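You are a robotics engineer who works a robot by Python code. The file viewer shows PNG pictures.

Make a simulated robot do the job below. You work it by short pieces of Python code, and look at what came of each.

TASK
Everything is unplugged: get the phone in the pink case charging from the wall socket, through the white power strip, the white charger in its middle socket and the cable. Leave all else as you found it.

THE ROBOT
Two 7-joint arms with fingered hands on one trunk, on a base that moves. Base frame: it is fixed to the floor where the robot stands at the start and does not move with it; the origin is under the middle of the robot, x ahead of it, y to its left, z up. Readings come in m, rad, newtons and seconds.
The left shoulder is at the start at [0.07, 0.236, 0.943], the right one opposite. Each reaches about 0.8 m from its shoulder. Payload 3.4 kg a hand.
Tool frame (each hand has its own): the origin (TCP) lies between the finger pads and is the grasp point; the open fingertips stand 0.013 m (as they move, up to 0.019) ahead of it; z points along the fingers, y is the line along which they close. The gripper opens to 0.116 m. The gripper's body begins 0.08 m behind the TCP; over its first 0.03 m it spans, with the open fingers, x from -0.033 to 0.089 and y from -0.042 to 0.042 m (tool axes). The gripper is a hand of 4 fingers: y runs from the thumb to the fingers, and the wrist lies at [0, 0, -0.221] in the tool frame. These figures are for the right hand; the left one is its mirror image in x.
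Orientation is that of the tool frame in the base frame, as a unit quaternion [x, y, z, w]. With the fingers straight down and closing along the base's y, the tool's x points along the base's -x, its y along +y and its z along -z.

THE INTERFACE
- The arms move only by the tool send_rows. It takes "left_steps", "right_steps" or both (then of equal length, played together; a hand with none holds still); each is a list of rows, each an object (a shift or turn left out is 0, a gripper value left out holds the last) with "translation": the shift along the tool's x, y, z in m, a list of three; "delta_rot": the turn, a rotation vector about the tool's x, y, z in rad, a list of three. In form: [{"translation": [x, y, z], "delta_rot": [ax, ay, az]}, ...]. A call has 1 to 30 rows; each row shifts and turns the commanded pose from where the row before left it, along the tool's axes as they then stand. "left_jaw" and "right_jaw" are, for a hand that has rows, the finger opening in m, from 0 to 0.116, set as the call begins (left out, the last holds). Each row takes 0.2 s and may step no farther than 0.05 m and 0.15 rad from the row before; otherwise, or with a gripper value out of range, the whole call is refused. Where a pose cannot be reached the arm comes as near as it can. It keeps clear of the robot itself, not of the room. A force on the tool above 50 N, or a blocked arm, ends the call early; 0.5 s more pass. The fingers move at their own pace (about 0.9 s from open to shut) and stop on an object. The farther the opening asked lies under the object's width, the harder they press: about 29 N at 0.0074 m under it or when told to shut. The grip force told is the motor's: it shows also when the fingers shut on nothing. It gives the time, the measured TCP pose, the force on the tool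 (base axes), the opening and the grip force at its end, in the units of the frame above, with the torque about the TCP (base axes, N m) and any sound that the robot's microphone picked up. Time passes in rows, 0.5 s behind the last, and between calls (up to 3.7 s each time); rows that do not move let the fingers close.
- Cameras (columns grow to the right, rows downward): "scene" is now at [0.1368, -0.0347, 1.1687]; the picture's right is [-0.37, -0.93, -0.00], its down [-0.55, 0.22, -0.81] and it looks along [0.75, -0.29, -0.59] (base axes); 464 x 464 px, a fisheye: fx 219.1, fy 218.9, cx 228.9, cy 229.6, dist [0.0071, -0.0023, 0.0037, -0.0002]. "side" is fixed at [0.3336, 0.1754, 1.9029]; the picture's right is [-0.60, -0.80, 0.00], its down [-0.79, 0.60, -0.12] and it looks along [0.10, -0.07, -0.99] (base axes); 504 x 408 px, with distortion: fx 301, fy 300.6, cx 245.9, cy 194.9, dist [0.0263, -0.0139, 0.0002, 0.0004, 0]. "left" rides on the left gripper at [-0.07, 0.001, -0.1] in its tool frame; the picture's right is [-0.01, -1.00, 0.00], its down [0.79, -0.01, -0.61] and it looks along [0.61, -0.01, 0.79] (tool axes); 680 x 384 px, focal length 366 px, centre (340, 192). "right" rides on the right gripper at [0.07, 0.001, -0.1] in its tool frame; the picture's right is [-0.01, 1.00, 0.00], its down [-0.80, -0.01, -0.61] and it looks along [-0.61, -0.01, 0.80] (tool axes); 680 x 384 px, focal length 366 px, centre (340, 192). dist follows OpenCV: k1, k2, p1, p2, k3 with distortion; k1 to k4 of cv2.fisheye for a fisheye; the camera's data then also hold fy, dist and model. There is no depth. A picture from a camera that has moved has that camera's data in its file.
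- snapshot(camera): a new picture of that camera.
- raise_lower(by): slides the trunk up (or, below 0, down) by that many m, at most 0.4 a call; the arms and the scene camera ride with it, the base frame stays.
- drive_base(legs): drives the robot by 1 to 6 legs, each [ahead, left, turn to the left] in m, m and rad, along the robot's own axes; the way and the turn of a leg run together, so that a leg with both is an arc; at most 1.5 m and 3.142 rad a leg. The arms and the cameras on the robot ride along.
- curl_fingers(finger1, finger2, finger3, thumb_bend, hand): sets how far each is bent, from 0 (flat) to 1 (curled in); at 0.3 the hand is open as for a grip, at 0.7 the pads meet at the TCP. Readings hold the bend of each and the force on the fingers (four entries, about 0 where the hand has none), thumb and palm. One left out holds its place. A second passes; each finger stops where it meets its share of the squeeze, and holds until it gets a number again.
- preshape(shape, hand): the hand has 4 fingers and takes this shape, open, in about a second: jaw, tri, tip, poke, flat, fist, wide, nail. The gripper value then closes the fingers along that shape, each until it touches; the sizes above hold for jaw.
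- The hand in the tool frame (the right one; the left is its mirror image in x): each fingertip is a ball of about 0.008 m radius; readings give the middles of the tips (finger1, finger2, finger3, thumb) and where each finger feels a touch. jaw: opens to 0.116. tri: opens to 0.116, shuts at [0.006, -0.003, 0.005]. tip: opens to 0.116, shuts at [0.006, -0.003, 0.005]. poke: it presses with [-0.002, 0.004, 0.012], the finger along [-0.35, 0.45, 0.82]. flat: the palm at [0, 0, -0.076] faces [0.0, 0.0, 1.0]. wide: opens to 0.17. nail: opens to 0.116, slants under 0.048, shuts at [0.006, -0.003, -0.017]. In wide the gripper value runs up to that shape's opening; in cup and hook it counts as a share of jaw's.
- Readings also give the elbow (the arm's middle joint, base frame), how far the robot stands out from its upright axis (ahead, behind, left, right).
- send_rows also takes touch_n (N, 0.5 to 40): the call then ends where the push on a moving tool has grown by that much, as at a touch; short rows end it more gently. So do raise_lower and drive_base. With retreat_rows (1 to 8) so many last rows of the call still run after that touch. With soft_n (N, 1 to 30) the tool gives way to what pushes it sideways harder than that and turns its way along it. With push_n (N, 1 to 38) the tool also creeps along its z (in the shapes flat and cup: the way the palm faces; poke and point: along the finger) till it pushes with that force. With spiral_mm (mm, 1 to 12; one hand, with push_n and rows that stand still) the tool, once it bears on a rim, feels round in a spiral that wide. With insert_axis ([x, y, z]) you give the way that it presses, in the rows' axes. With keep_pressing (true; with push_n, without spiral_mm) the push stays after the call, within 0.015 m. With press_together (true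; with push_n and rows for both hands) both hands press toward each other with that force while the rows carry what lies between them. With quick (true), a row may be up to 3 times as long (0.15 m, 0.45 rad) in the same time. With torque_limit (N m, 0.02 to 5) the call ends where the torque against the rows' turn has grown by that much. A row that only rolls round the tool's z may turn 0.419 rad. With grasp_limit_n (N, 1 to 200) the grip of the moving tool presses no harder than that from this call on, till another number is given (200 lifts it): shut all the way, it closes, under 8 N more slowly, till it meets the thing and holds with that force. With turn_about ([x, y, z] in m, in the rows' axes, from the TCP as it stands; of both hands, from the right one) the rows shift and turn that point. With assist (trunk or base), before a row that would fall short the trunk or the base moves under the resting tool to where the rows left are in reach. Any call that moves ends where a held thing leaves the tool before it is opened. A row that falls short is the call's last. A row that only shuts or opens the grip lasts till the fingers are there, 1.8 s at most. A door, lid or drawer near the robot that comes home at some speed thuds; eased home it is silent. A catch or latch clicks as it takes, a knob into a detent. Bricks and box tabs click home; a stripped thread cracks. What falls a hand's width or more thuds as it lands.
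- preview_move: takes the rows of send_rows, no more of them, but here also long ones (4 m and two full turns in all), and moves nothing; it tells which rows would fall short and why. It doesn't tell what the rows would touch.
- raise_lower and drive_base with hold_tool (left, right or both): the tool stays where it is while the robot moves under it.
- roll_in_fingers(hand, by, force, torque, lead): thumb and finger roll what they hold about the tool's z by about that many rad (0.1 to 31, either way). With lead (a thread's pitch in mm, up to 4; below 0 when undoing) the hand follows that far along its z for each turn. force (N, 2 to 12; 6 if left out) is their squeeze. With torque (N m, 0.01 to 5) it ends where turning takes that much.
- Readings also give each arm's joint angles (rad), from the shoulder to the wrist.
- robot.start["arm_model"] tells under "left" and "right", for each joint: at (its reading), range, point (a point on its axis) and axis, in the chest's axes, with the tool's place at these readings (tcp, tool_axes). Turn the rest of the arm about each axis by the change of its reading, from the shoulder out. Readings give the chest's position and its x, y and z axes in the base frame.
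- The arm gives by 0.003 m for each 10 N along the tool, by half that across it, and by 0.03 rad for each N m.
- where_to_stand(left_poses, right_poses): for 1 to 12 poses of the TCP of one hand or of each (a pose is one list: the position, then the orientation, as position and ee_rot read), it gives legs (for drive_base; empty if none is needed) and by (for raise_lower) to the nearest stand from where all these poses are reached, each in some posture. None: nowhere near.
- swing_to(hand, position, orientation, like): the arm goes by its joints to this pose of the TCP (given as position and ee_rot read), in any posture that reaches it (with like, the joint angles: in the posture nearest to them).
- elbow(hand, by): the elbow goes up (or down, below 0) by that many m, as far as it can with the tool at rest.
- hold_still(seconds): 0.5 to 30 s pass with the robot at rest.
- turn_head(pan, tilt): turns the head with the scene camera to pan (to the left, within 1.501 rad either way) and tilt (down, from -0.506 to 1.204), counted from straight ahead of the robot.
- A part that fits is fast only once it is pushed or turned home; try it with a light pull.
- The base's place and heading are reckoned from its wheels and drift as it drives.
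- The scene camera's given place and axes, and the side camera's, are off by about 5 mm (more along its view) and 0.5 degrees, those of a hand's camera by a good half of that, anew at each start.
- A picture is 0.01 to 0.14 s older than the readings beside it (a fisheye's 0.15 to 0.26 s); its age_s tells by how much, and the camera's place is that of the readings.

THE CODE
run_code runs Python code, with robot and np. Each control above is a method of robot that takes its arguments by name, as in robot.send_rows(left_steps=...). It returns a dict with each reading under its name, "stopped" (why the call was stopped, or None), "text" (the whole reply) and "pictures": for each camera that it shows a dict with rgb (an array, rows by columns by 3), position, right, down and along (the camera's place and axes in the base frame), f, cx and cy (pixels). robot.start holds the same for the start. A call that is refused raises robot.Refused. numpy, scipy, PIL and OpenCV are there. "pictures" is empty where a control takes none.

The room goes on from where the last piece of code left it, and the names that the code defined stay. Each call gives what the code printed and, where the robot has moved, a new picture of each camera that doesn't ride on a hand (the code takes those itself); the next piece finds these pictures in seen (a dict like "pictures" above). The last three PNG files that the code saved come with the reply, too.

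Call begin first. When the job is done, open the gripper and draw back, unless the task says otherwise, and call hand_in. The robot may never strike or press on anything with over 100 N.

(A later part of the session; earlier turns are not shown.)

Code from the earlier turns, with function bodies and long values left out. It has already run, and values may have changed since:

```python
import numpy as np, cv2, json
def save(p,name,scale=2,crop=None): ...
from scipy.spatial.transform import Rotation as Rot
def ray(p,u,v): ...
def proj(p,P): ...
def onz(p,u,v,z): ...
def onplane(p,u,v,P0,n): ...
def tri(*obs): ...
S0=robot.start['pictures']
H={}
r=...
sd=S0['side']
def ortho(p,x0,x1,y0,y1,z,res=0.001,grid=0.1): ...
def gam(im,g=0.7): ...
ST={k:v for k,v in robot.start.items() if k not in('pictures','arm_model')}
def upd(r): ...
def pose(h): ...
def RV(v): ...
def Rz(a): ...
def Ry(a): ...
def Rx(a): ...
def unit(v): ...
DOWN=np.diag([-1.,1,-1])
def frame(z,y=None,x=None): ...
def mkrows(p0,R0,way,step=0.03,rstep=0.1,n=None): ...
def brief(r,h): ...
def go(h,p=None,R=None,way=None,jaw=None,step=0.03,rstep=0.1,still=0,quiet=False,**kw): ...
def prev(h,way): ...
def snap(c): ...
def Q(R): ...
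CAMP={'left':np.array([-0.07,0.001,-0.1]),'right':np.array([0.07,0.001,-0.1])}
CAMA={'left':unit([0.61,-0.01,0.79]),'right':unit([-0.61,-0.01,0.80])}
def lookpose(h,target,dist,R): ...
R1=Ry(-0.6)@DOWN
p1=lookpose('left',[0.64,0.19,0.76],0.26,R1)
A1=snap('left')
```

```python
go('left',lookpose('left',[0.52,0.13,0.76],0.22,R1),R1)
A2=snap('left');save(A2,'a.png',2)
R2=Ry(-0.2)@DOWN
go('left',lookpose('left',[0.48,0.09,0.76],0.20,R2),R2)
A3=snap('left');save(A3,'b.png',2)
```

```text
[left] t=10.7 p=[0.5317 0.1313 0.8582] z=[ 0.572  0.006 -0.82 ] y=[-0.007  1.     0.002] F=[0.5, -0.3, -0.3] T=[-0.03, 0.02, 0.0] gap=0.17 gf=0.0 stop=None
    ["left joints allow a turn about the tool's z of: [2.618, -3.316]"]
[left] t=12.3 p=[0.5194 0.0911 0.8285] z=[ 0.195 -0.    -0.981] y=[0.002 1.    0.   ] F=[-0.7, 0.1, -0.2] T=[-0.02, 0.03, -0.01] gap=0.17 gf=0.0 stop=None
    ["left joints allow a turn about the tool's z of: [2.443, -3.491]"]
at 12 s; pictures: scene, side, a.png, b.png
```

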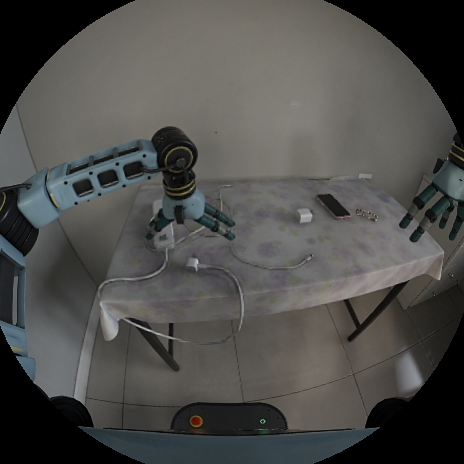

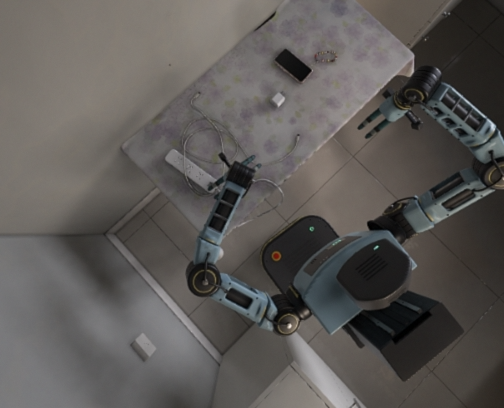

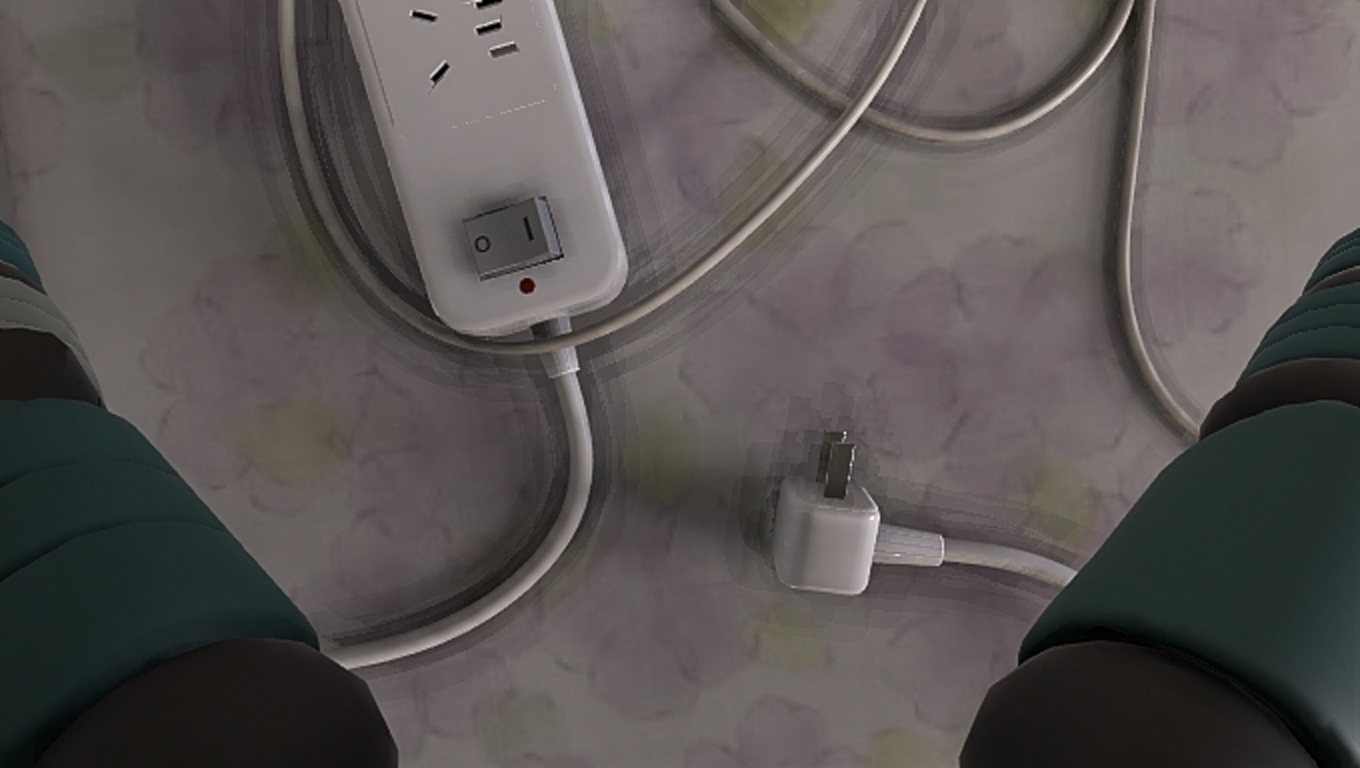

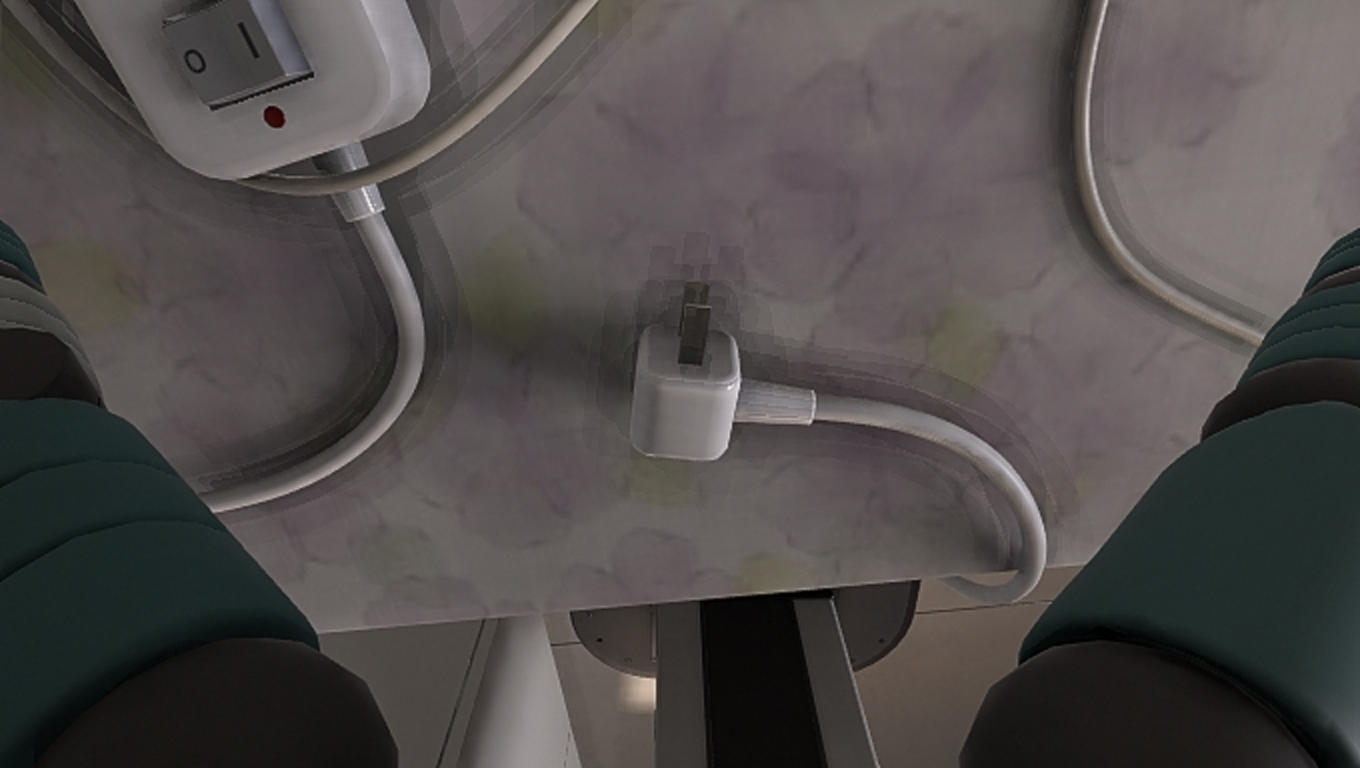

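```python
go('left',[0.5,0.2,0.95],R2)
upd(robot.preshape(shape='wide',hand='right'))
R3=Ry(0.25)@DOWN
print(R3@CAMA['right'])
pp=lookpose('right',[0.70,-0.31,0.76],0.24,DOWN);print(pp)
prev('right',[(pp,DOWN)])
go('right',pp,DOWN)
B1=snap('right');save(B1,'a.png',2)
print(ST['right_joint angles'])
go('right',lookpose('right',[0.52,-0.20,0.75],0.2,R3),R3)
B2=snap('right');save(B2,'b.png',2)
print(ST['right_joint angles'])
```

```text
[left] t=14.0 p=[0.5    0.2011 0.9509] z=[ 0.193 -0.006 -0.981] y=[ 0.001  1.    -0.006] F=[0.6, 0.0, 0.1] T=[0.01, 0.02, -0.02] gap=0.17 gf=0.2 stop=None
    ["left joints allow a turn about the tool's z of: [2.269, -3.84]"]
[ 0.3907 -0.0099 -0.9204]
[ 0.6245 -0.3086  0.8508]
4 right hand would fall short: row 4 (row 4: joint 1, 2 at its end (1 is at the shoulder); short by 0.034 m and 0.0 rad; another posture of the arm reaches the last pose; with assist the robot looks for a place from which the rows are in reach)
right fingertips at the last pose, as now bent (base frame): [[0.605, -0.215, 0.865], [0.643, -0.215, 0.865], [0.643, -0.403, 0.866], [0.605, -0.403, 0.866]]
[right] t=17.8 p=[ 0.5941 -0.3192  0.867 ] z=[ 0.002 -0.004 -1.   ] y=[-0.002  1.    -0.004] F=[0.4, -0.1, 0.8] T=[0.03, 0.03, -0.02] gap=0.1702 gf=0.1 stop=None
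    ['right hand out of reach, approached as far as the arm can: row 9 (row 9: joint 1, 2 at its end (1 is at the shoulder); short by 0.005 m and 0.0 rad)', "right joints allow a turn about the tool's z of: [1.047, -4.712]"]
[-1.141, 2.555, 1.229, 0.873, -1.244, 1.723, 1.82]
[right] t=19.7 p=[ 0.4858 -0.1964  0.8185] z=[-0.244  0.004 -0.97 ] y=[0.    1.    0.004] F=[-0.1, 0.4, -0.7] T=[0.03, 0.03, -0.01] gap=0.1702 gf=0.0 stop=None
    ["right joints allow a turn about the tool's z of: [0.698, -5.236]"]
[-1.033, 2.553, 1.054, 1.408, -0.949, 1.653, 2.246]
at 20 s; pictures: scene, side, a.png, b.png
```

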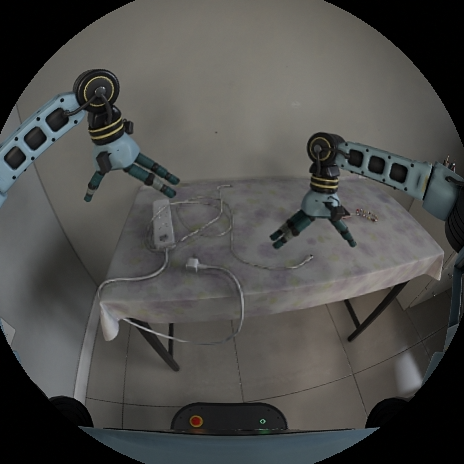

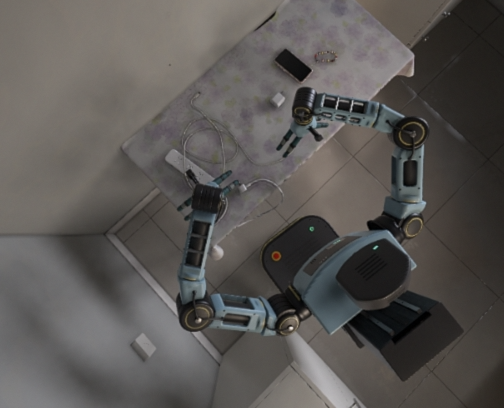

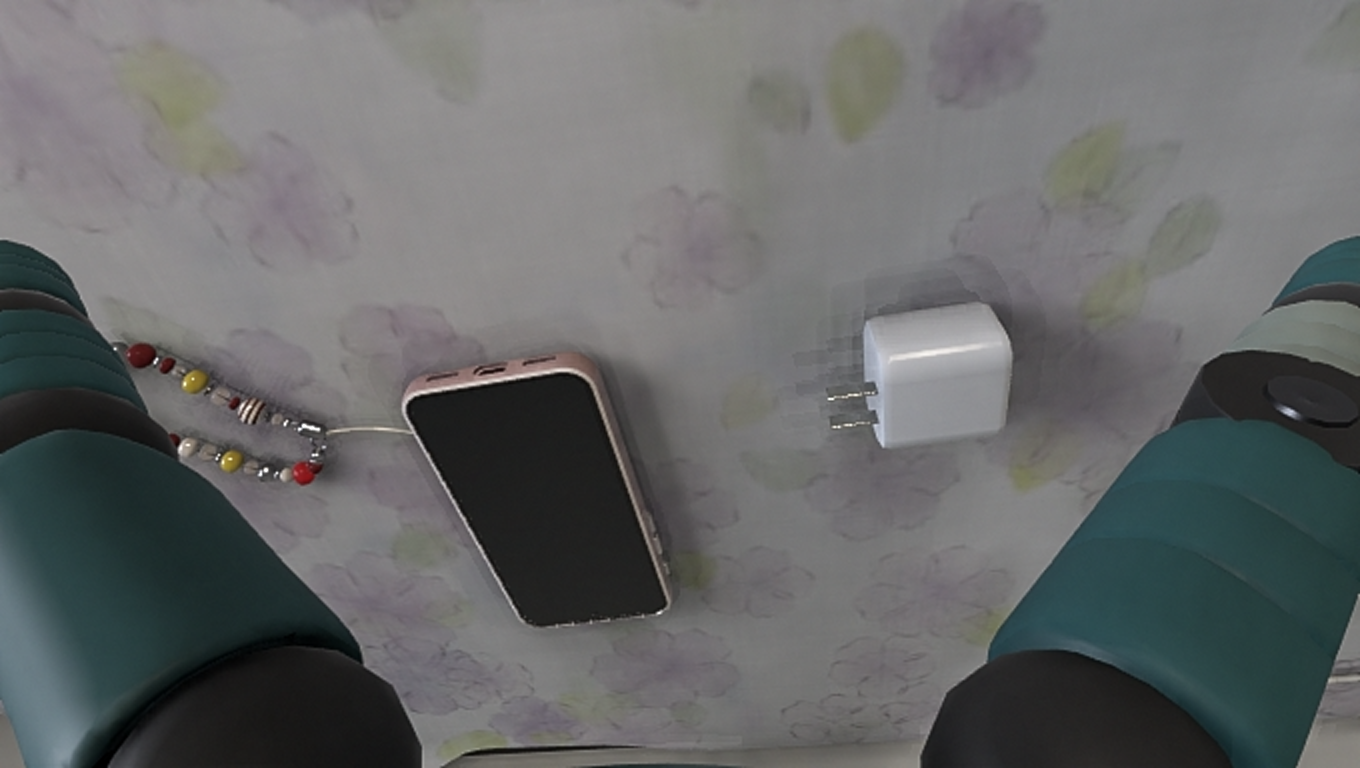

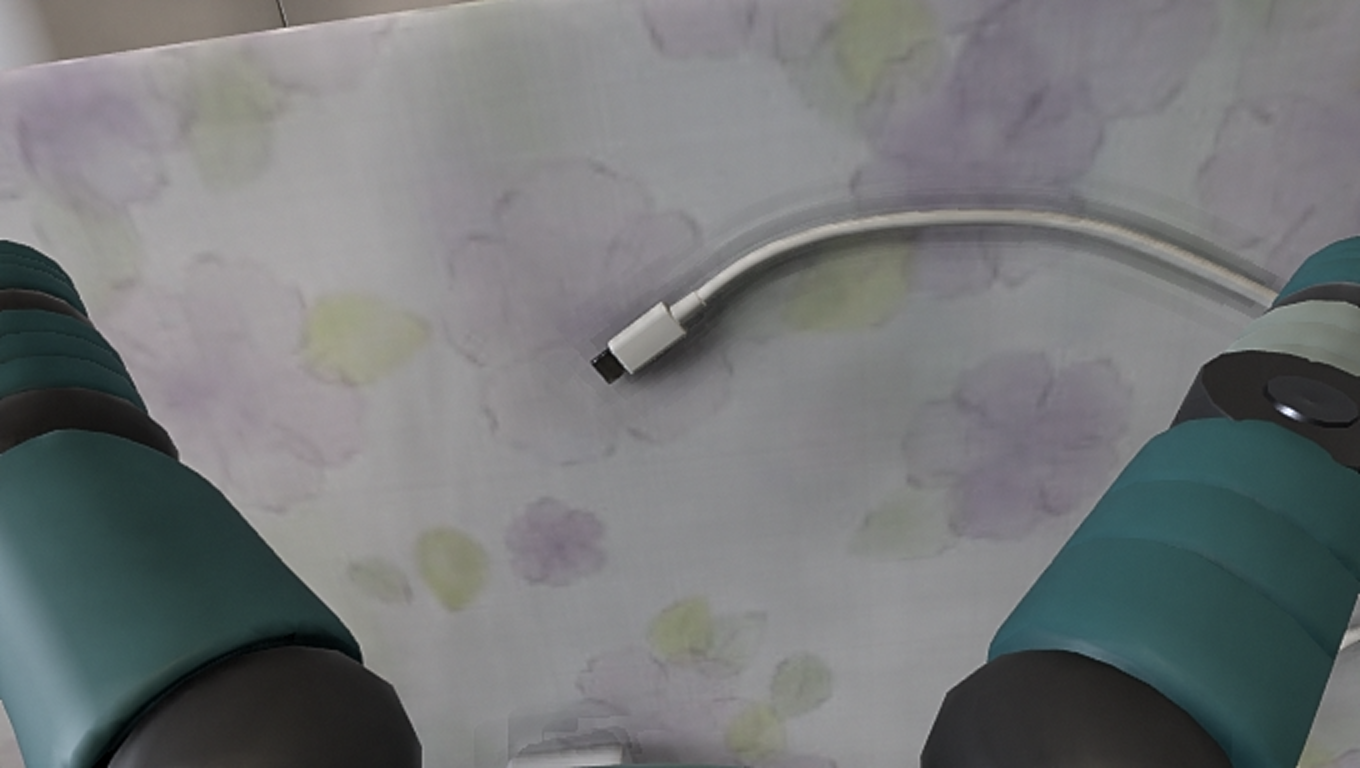

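```python
from scipy.optimize import least_squares
AM=robot.start['arm_model']
def chest():
    return np.array(ST['chest position']),np.array(ST['chest axes']).T
def fk(h,q,ch=None,pts=False):
    m=AM[h];Rm=np.eye(3);t=np.zeros(3);P=[]
    for i in range(7):
        a=unit(m['axis'][i]);p=np.array(m['point'][i]);Ri=RV(a*(q[i]-m['at'][i]))
        P.append(Rm@p+t)
        t=Rm@(p-Ri@p)+t;Rm=Rm@Ri
    c,C=ch or chest()
    pos=C@(Rm@np.array(m['tcp'])+t)+c;R=C@Rm@np.array(m['tool_axes']).T
    if pts:return pos,R,np.array([C@x+c for x in P])
    return pos,R
for h in('left','right'):
    a,b=fk(h,ST[h+'_joint angles']);p,R=pose(h);print(a-p,Rot.from_matrix(R.T@b).as_rotvec())
def ik(h,p,R,q0,ch=None,w=0.002):
    rg=np.array(AM[h]['range']);q0=np.clip(q0,rg[:,0]+.03,rg[:,1]-.03)
    def res(q):
        a,b=fk(h,q,ch);return np.r_[a-p,0.2*Rot.from_matrix(R.T@b).as_rotvec(),w*(q-q0)]
    s=least_squares(res,q0,bounds=(rg[:,0]+.02,rg[:,1]-.02))
    return s.x,np.linalg.norm(s.fun[:6])
def iks(h,p,R,ch=None,n=14,seed=0):
    rg=np.array(AM[h]['range']);g=np.random.default_rng(seed);out=[]
    for i in range(n):
        q,e=ik(h,p,R,g.uniform(rg[:,0],rg[:,1]),ch,0.0005)
        if e<0.002:
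            mg=np.min(np.minimum(q-rg[:,0],rg[:,1]-q));out.append((mg,q,fk(h,q,ch,True)[2][3]))
    out.sort(key=lambda x:-x[0])
    for mg,q,e in out:print(round(mg,2),q.round(2),'elbow',e.round(2))
    return out
Rr=Rz(0)@Ry(-0.3)@DOWN
o=iks('right',np.array([0.52,-0.3,0.92]),Rr)
print(ST['left_joint angles'])
```

```text
[-0.0007  0.0023  0.0018] [ 0.0014 -0.0043  0.0022]
[-0.0005  0.0023  0.0031] [ 0.0033 -0.0035 -0.0003]
0.39 [-0.66  2.18  0.97  1.67 -1.24  1.46  2.15] elbow [ 0.19 -0.44  1.07]
0.35 [-0.58  2.22  0.86  1.67 -1.18  1.41  2.14] elbow [ 0.19 -0.44  1.09]
0.21 [-0.39  2.36  0.56  1.67  2.15 -1.26 -1.09] elbow [ 0.17 -0.42  1.12]
0.13 [-0.34  2.43  0.45  1.67  2.24 -1.2  -1.14] elbow [ 0.17 -0.4   1.14]
0.02 [ 1.48  0.92 -0.85  1.67  1.36 -1.99 -0.96] elbow [ 0.26 -0.44  0.95]
0.02 [ 1.48  0.92 -0.85  1.67 -1.78  1.99  2.18] elbow [ 0.26 -0.44  0.95]
0.02 [ 2.73  0.8  -2.55  1.67 -1.02  1.28  2.07] elbow [ 0.17 -0.42  1.12]
[2.133, 0.763, -1.611, 1.585, -1.3, 1.773, -0.728]
at 20 s; pictures: none, as the robot has not moved
```

```python
go('right',[0.48,-0.38,1.0],Rr)
try:
    r=upd(robot.swing_to(hand='right',position=[0.5,-0.36,1.0],orientation=Q(Rr),like=[2.2,0.8,-1.7,1.6,-1.4,1.6,2.2]));brief(r,'right')
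except robot.Refused as e: print(e)
print(ST['right_joint angles'])
```

```text
[right] t=22.0 p=[ 0.4782 -0.3807  1.0005] z=[ 0.293 -0.002 -0.956] y=[-0.002  1.    -0.002] F=[-0.3, 0.0, -0.2] T=[0.01, 0.0, 0.05] gap=0.1702 gf=0.0 stop=None
    ["right joints allow a turn about the tool's z of: [1.047, -4.887]"]
[right] t=26.2 p=[ 0.5003 -0.3605  0.9997] z=[ 0.295  0.    -0.956] y=[0. 1. 0.] F=[-0.3, 1.0, 0.7] T=[0.02, 0.0, 0.0] gap=0.1702 gf=0.0 stop=None
[2.36, 1.04, -1.777, 1.471, -1.347, 1.808, 2.004]
at 26 s; pictures: scene, side
```

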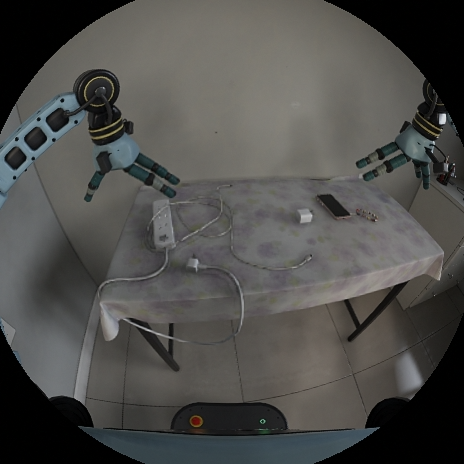

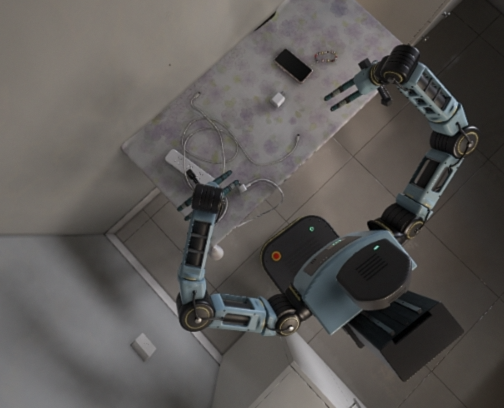

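```python
R4=Rz(0.3)@Ry(-0.15)@DOWN
pp=lookpose('right',[0.87,0.0,0.75],0.27,R4);print(pp)
go('right',way=[([0.6,-0.15,0.95],R4),(pp,R4)])
B3=snap('right');save(B3,'a.png',2)
print(ST['right_joint angles'])
R5=Rz(-1.3)@Ry(-0.1)@DOWN
pp=lookpose('right',[0.68,-0.23,0.76],0.25,R5);print(pp)
prev('right',[([0.65,-0.1,0.92],Rz(-0.5)@DOWN),(pp,R5)])
```

```text
[ 0.7646 -0.0308  0.8494]
[right] t=29.4 p=[ 0.6367 -0.1223  0.9269] z=[ 0.144  0.046 -0.988] y=[-0.294  0.956  0.001] F=[0.4, -0.8, -0.3] T=[0.0, 0.01, -0.02] gap=0.1702 gf=0.1 stop=None
    ['right hand out of reach, approached as far as the arm can: row 10 (row 10: the arm is stretched; short by 0.007 m and 0.0 rad)', "right joints allow a turn about the tool's z of: [1.396, -4.538]"]
[1.946, -0.152, -1.813, 0.052, -1.236, 1.77, 1.492]
[ 0.6571 -0.1419  0.8502]
6 right hand would fall short: row 1, 2, 3, 4, 5, 6 (row 1: the arm is stretched; short by 0.008 m and 0.244 rad; no clear posture reaches the last pose from here; it does with the base 0.1 m ahead and 0.0 to the left; it does with the tool turned by [0.454, -0.262, 0.035] rad about the base axes; with assist the robot looks for a place from which the rows are in reach)
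right fingertips at the last pose, as now bent (base frame): [[0.741, -0.098, 0.862], [0.751, -0.134, 0.866], [0.57, -0.185, 0.866], [0.56, -0.149, 0.863]]
at 29 s; pictures: scene, side, a.png
```

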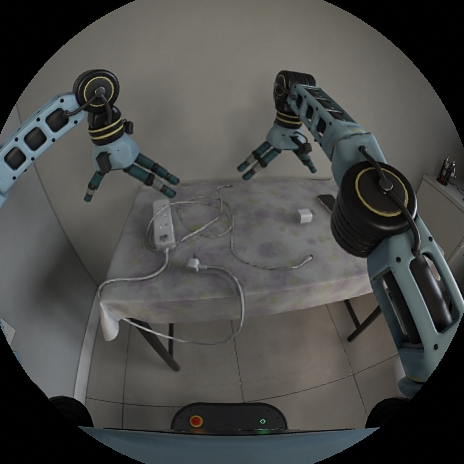

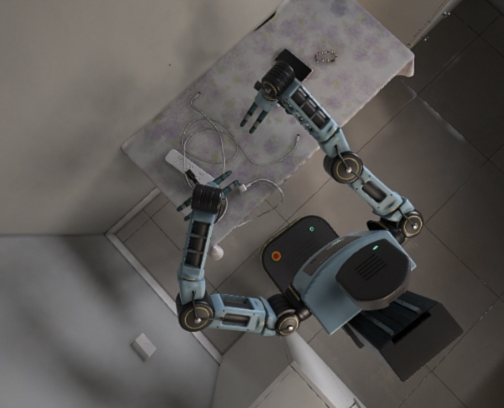

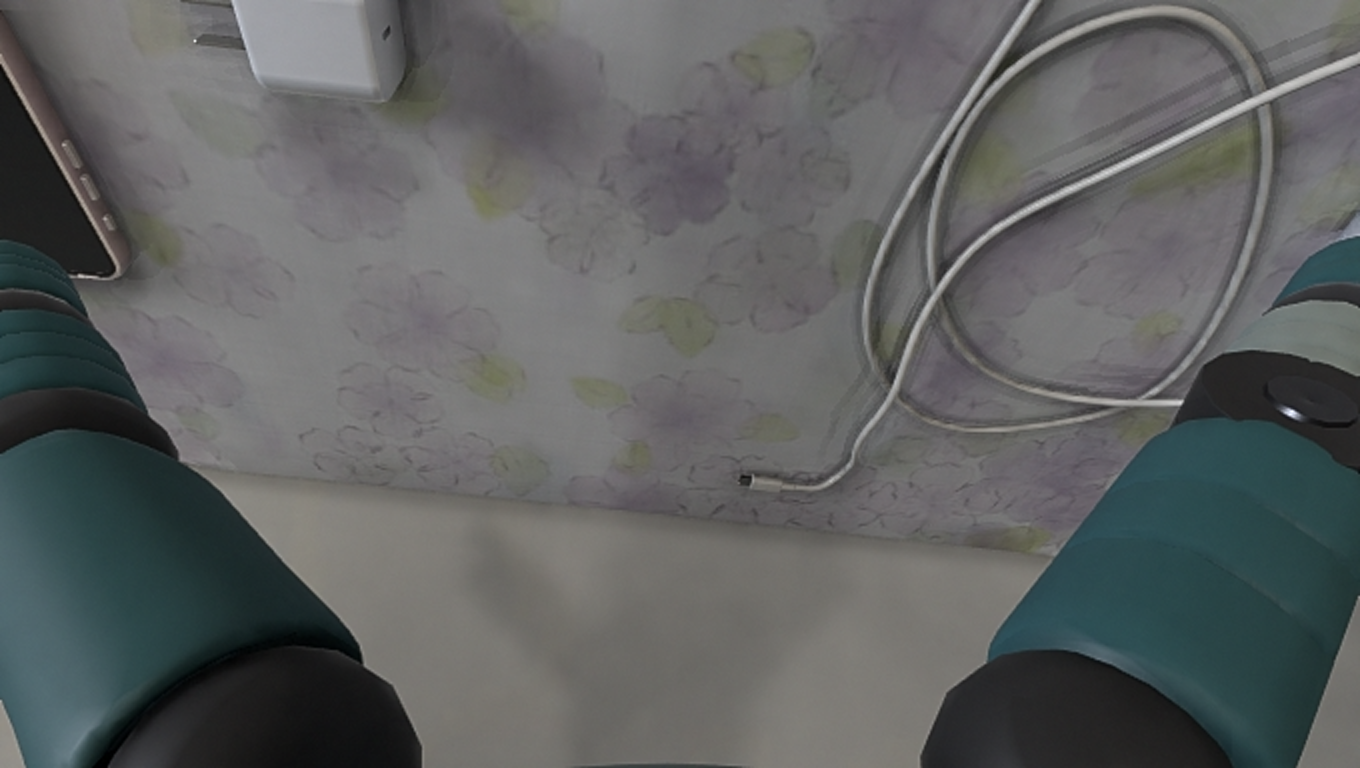

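```python
go('right',[0.48,-0.28,0.93],Rr)
print(ST['right_joint angles'])
TH=0.118
ex=np.array([np.cos(TH),np.sin(TH),0]);ey=np.array([-np.sin(TH),np.cos(TH),0]);ez=np.array([0,0,1.])
SOCK=np.array([0.2146,0.7684,0.623])
Rw=frame(ey,x=-ez)
print(Rw)
for nm,R in dict(camup=frame(ey,x=-ez),camdown=frame(ey,x=ez),camfwd=frame(ey,x=-ex),camback=frame(ey,x=ex)).items():
    print(nm);iks('left',SOCK-0.02*ey,R,n=8)
```

```text
[right] t=31.8 p=[ 0.4785 -0.2807  0.9315] z=[ 0.295  0.    -0.956] y=[0. 1. 0.] F=[-0.5, 0.0, -0.1] T=[0.03, 0.01, 0.02] gap=0.1702 gf=0.1 stop=None
    ["right joints allow a turn about the tool's z of: [0.698, -5.236]"]
[2.321, 1.077, -1.834, 1.838, -1.337, 1.648, 2.309]
[[ 0.     -0.993  -0.1177]
 [-0.     -0.1177  0.993 ]
 [-1.      0.      0.    ]]
camup
0.37 [ 0.95  1.44 -2.08  1.48  0.17 -1.64 -2.01] elbow [0.11 0.51 0.9 ]
0.16 [ 0.31 -0.09  1.37  1.48 -2.18 -0.38 -2.84] elbow [0.16 0.24 0.68]
0.13 [ 0.29 -0.08  1.34  1.48 -2.12 -0.4  -2.87] elbow [0.16 0.24 0.68]
0.02 [ 0.51 -0.1   1.59  1.48 -2.84 -0.27 -2.37] elbow [0.21 0.24 0.7 ]
0.02 [ 1.34  0.37  2.55  1.48 -1.82  0.94  1.86] elbow [0.31 0.35 0.86]
0.02 [ 0.17 -0.04  1.21  1.48 -1.88 -0.51 -2.98] elbow [0.13 0.25 0.67]
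0.02 [-0.62  1.19 -0.12  1.48  2.84  1.61  0.77] elbow [0.03 0.49 0.84]
camdown
0.37 [ 0.82  1.45 -1.94  1.48  0.15 -1.64  1.12] elbow [0.11 0.51 0.9 ]
0.36 [ 0.83 -0.04  1.95  1.48 -0.94  0.37 -1.46] elbow [0.27 0.25 0.75]
0.32 [ 0.72 -0.08  1.82  1.48 -0.57  0.3  -1.7 ] elbow [0.25 0.24 0.73]
0.08 [ 1.29  0.31  2.49  1.48 -1.75  0.88 -1.26] elbow [0.31 0.34 0.85]
0.02 [-0.28  0.28  0.68  1.48  1.88  1.01 -2.98] elbow [0.02 0.33 0.69]
0.02 [-0.62  1.19 -0.12  1.48  2.84  1.61 -2.37] elbow [0.03 0.49 0.84]
camfwd
0.49 [-0.08  0.09  0.93  1.48 -1.53 -0.76  1.67] elbow [0.07 0.28 0.67]
0.31 [ 0.64 -0.09  1.74  1.48 -0.26  0.27 -0.36] elbow [0.23 0.24 0.72]
0.3 [ 0.55 -0.1   1.63  1.48  0.15  0.26 -0.69] elbow [0.21 0.24 0.71]
0.3 [ 0.54 -0.1   1.62  1.48  0.2   0.26 -0.72] elbow [0.21 0.24 0.71]
0.02 [ 1.34  0.37  2.55  1.48 -1.82  0.94  0.29] elbow [0.31 0.35 0.86]
0.02 [-0.62  1.19 -0.12  1.48  2.84  1.61 -0.8 ] elbow [0.03 0.49 0.84]
camback
0.62 [-0.5   0.62  0.38  1.48  2.24  1.32  1.91] elbow [-0.01  0.4   0.74]
0.43 [ 0.02  0.02  1.04  1.48 -1.66 -0.65 -1.46] elbow [0.09 0.27 0.67]
0.37 [ 0.89  1.45 -2.01  1.48  0.16 -1.64 -0.45] elbow [0.11 0.51 0.9 ]
0.12 [ 1.26  0.27  2.44  1.48 -1.7   0.83 -2.82] elbow [0.31 0.33 0.84]
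0.12 [ 0.96  0.02  2.1   1.48 -1.23  0.49 -2.88] elbow [0.29 0.27 0.78]
0.1 [ 0.94  0.01  2.07  1.48 -1.18  0.46 -2.9 ] elbow [0.28 0.27 0.77]
0.02 [ 1.34  0.37  2.55  1.48 -1.82  0.94 -2.85] elbow [0.31 0.35 0.86]
at 32 s; pictures: scene, side
```

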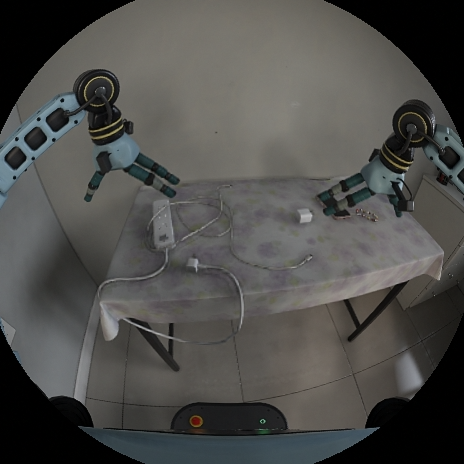

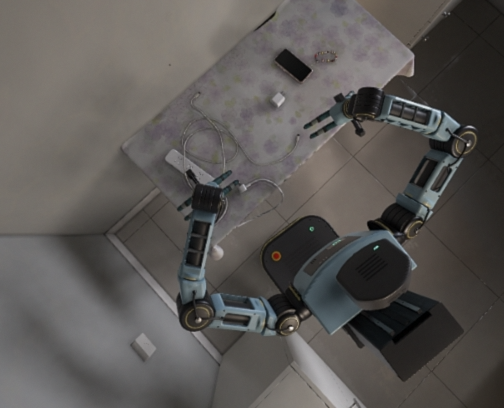

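```python
Rc=frame(ey,x=-ex)
Rs1=Rz(-0.4)@Rx(-0.35)@Rc
ps1=lookpose('left',SOCK,0.25,Rs1);print(ps1,Rs1[:,2],Rs1@CAMA['left'])
Rm=Rz(-0.3)@Rx(-0.9)@Rc
way=[([0.42,0.48,0.88],Rm),([0.32,0.6,0.75],Rs1),(ps1,Rs1)]
for i in range(1,4): prev('left',way[:i])
```

```text
[0.2691 0.6567 0.6544] [ 0.2548  0.905  -0.3405] [-0.3849  0.8872 -0.2542]
4 every row is in reach
left fingertips at the last pose, as now bent (base frame): [[0.458, 0.536, 0.944], [0.421, 0.545, 0.947], [0.378, 0.404, 0.83], [0.414, 0.395, 0.826]]
7 every row is in reach
left fingertips at the last pose, as now bent (base frame): [[0.346, 0.61, 0.838], [0.309, 0.621, 0.839], [0.285, 0.561, 0.663], [0.321, 0.55, 0.66]]
9 every row is in reach
left fingertips at the last pose, as now bent (base frame): [[0.295, 0.667, 0.742], [0.259, 0.678, 0.744], [0.234, 0.618, 0.567], [0.27, 0.607, 0.565]]
at 32 s; pictures: scene, side
```

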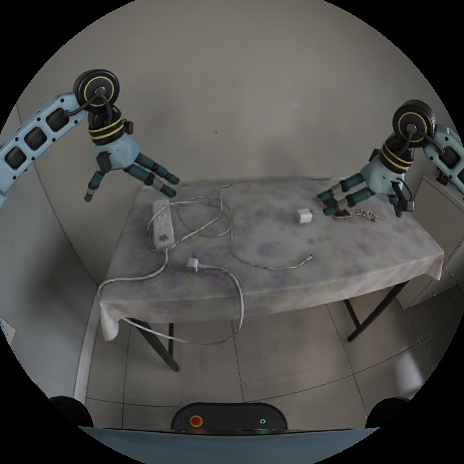

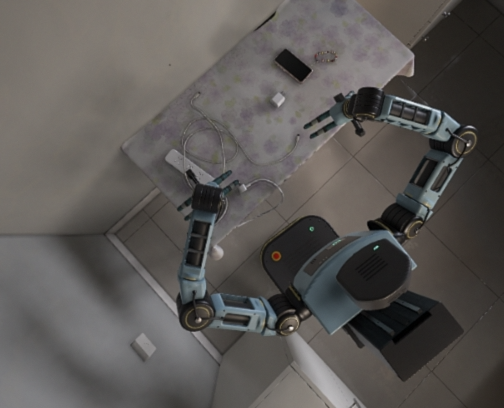

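```python
upd(robot.turn_head(pan=1.1,tilt=0.7))
for w in way[:2]:
    go('left',*w);print(ST['left_joint angles'],ST['left_elbow'])
C0=snap('left');save(C0,'a.png',2)
```

```text
[left] t=36.2 p=[0.4188 0.4786 0.8758] z=[ 0.072  0.625 -0.777] y=[0.231 0.747 0.623] F=[-0.4, -0.6, 1.2] T=[0.02, -0.02, 0.04] gap=0.17 gf=0.0 stop=None
    ["left joints allow a turn about the tool's z of: [1.571, -4.363]"]
[2.381, 1.325, -2.122, 1.995, -1.953, 2.004, -1.386] [0.1446, 0.4954, 0.9992]
[left] t=38.7 p=[0.3209 0.6028 0.7505] z=[ 0.255  0.904 -0.344] y=[0.133 0.32  0.938] F=[-0.4, 0.2, 0.8] T=[-0.02, -0.02, 0.0] gap=0.17 gf=0.1 stop=None
    ["left joints allow a turn about the tool's z of: [2.793, -3.84]"]
[0.401, 1.962, -1.052, 2.339, -2.866, 1.552, -0.874] [0.0495, 0.5014, 1.0261]
at 39 s; pictures: scene, side, a.png
```

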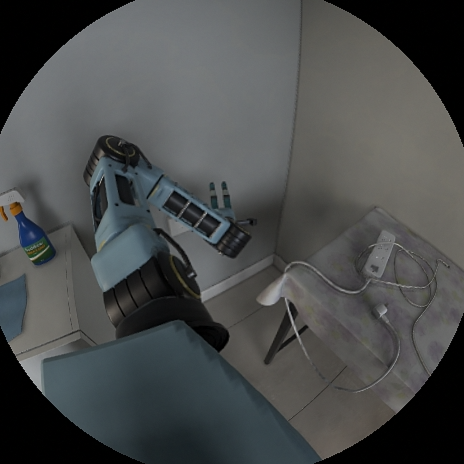

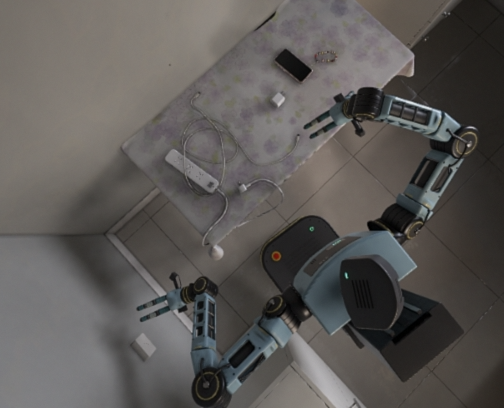

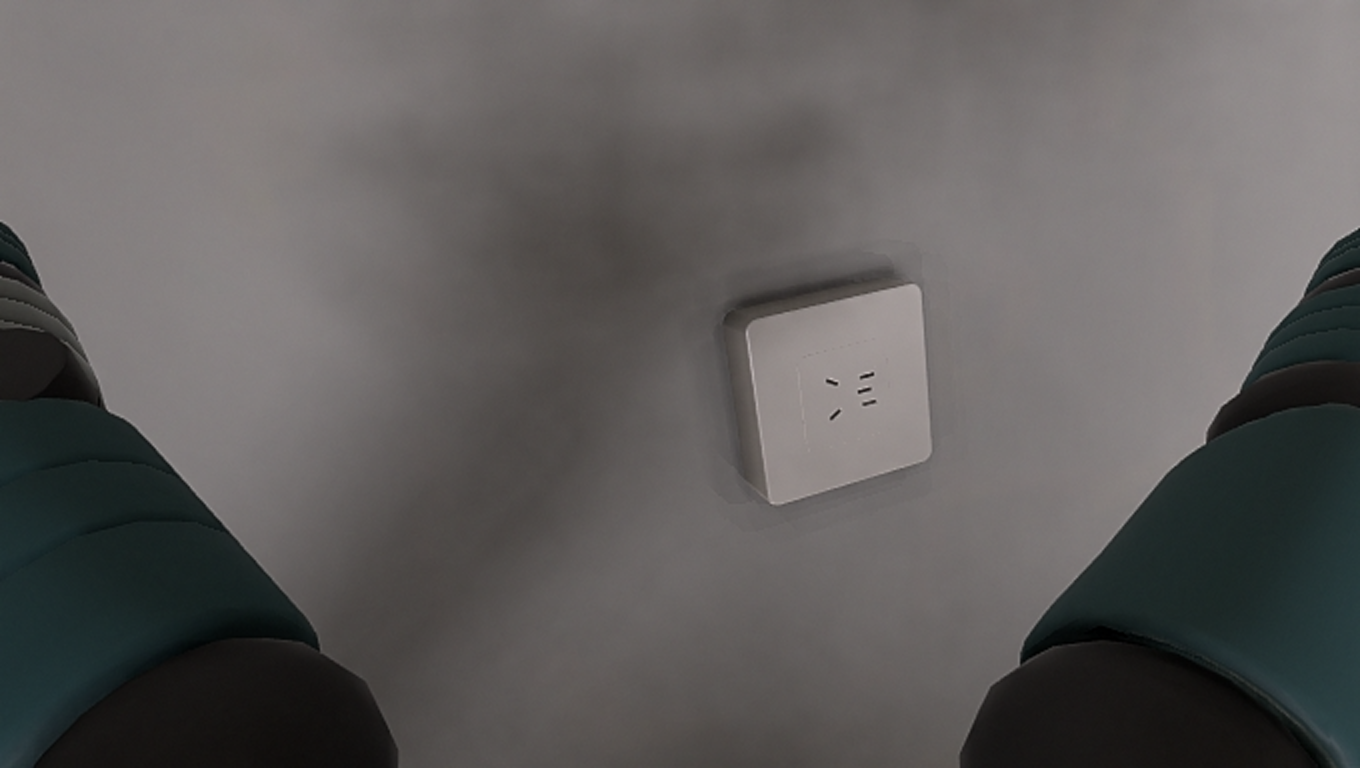

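```python
go('left',ps1,Rs1);print(ST['left_joint angles'],ST['left_elbow'])
C1=snap('left');save(C1,'a.png',2)
Rs2=Rx(-0.15)@Rc
ps2=lookpose('left',SOCK,0.19,Rs2);print(ps2)
prev('left',[(ps2,Rs2)])
```

```text
[left] t=40.3 p=[0.2698 0.654  0.655 ] z=[ 0.258  0.904 -0.342] y=[0.133 0.317 0.939] F=[0.3, 0.2, -0.1] T=[-0.01, 0.01, 0.0] gap=0.17 gf=0.0 stop=None
    ["left joints allow a turn about the tool's z of: [3.142, -2.967]"]
[-0.826, 2.258, -0.597, 2.11, -2.868, 1.318, -0.031] [0.2073, 0.4588, 1.035]
[0.2663 0.7244 0.6306]
2 left hand would fall short: row 2 (row 2: joint 1 at its end (1 is at the shoulder); short by 0.01 m and 0.052 rad; another posture of the arm reaches the last pose; with assist the robot looks for a place from which the rows are in reach)
left fingertips at the last pose, as now bent (base frame): [[0.285, 0.726, 0.724], [0.247, 0.722, 0.725], [0.247, 0.694, 0.539], [0.285, 0.699, 0.537]]
at 40 s; pictures: scene, side, a.png
```

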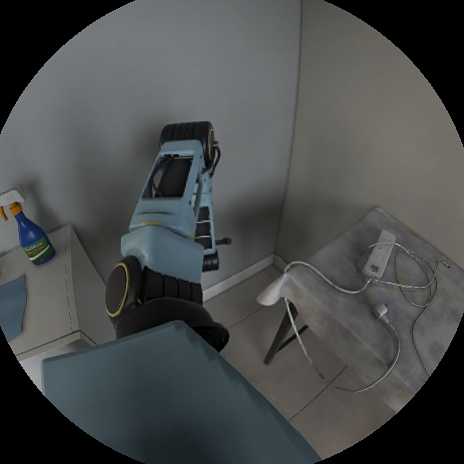

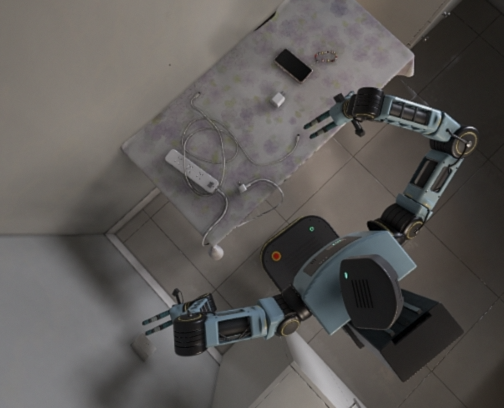

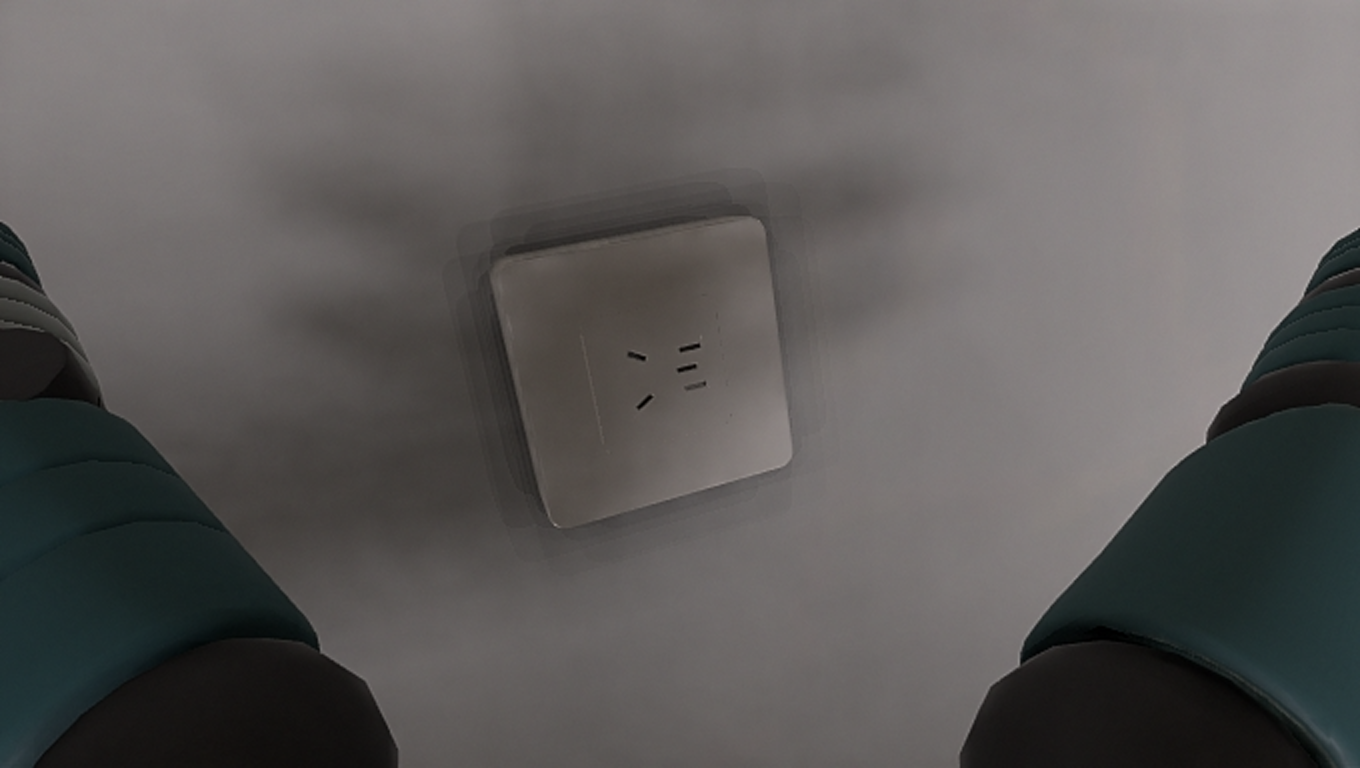

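```python
def slots(p,box,thr=0.6,show=False):
    g=cv2.cvtColor(p['rgb'],cv2.COLOR_RGB2GRAY).astype(float)[box[1]:box[3],box[0]:box[2]]
    bg=cv2.medianBlur(g.astype(np.uint8),15).astype(float)
    d=np.clip(1-g/bg,0,1)
    n,lab=cv2.connectedComponents((d>1-thr).astype(np.uint8));out=[]
    for i in range(1,n):
        m=cv2.dilate((lab==i).astype(np.uint8),np.ones((3,3)))>0
        if (lab==i).sum()<4:continue
        yy,xx=np.nonzero(m);w=d[m];out.append((round((xx*w).sum()/w.sum()+box[0],2),round((yy*w).sum()/w.sum()+box[1],2),int((lab==i).sum())))
    return out
s0=slots(C0,(405,178,445,215),0.8);s1=slots(C1,(305,165,360,212),0.8);print(s0,s1)
for sh in['tip','tri','nail']:
    upd(robot.preshape(shape=sh,hand='right'))
    ims=[]
    for j in[0.04,0.02,0.01]:
        go('right',jaw=j,still=3,quiet=True);print(sh,j,ST['right_finger_gap'],ST['right_fingertips'])
        if j!=0.01: ims.append(snap('right')['rgb'])
    save(np.hstack(ims),f'{sh}.png',1)
```

```text
[(np.float64(433.1), np.float64(187.44), 13), (np.float64(415.49), np.float64(190.76), 13), (np.float64(431.75), np.float64(194.77), 13), (np.float64(434.2), np.float64(200.98), 13), (np.float64(417.12), np.float64(206.91), 13)] [(np.float64(344.47), np.float64(173.4), 28), (np.float64(318.01), np.float64(177.79), 25), (np.float64(343.02), np.float64(183.69), 28), (np.float64(347.72), np.float64(192.5), 25), (np.float64(321.95), np.float64(200.52), 27)]
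tip 0.04 0.0398 [[0.0195, 0.0289, 0.005], [-0.0186, 0.028, 0.004], [-0.0189, -0.0288, 0.0038], [0.0192, -0.028, 0.0054]]
tip 0.02 0.0199 [[0.0195, 0.018, 0.0038], [-0.0189, 0.0178, 0.0037], [-0.0192, -0.0176, 0.0042], [0.0185, -0.0182, 0.0057]]
tip 0.01 0.0086 [[0.0192, 0.0117, 0.0036], [-0.0191, 0.0121, 0.0037], [-0.0194, -0.0116, 0.0032], [0.0188, -0.0131, 0.0044]]
tri 0.04 0.0393 [[0.0194, 0.0283, 0.0055], [-0.0188, 0.0282, 0.0041], [-0.0186, -0.0277, 0.0035], [0.0185, -0.0277, 0.0051]]
tri 0.02 0.0204 [[0.0193, 0.0182, 0.0038], [-0.0192, 0.0177, 0.0048], [-0.0194, -0.0177, 0.0041], [0.0191, -0.018, 0.0057]]
tri 0.01 0.0101 [[0.0191, 0.0129, 0.0039], [-0.0196, 0.0131, 0.0053], [-0.0183, -0.0131, 0.0053], [0.0196, -0.0127, 0.005]]
nail 0.04 0.0393 [[0.0191, 0.026, -0.0155], [-0.0192, 0.0261, -0.0164], [-0.0189, -0.0263, -0.0153], [0.019, -0.0257, -0.0157]]
nail 0.02 0.0198 [[0.0198, 0.0181, -0.0169], [-0.0182, 0.0179, -0.0168], [-0.0181, -0.0183, -0.0184], [0.0189, -0.0186, -0.0177]]
nail 0.01 0.0091 [[0.0187, 0.0117, -0.0172], [-0.0194, 0.0119, -0.0171], [-0.0197, -0.0133, -0.017], [0.0192, -0.0131, -0.0164]]
at 58 s; pictures: scene, side, tip.png, tri.png, nail.png
```

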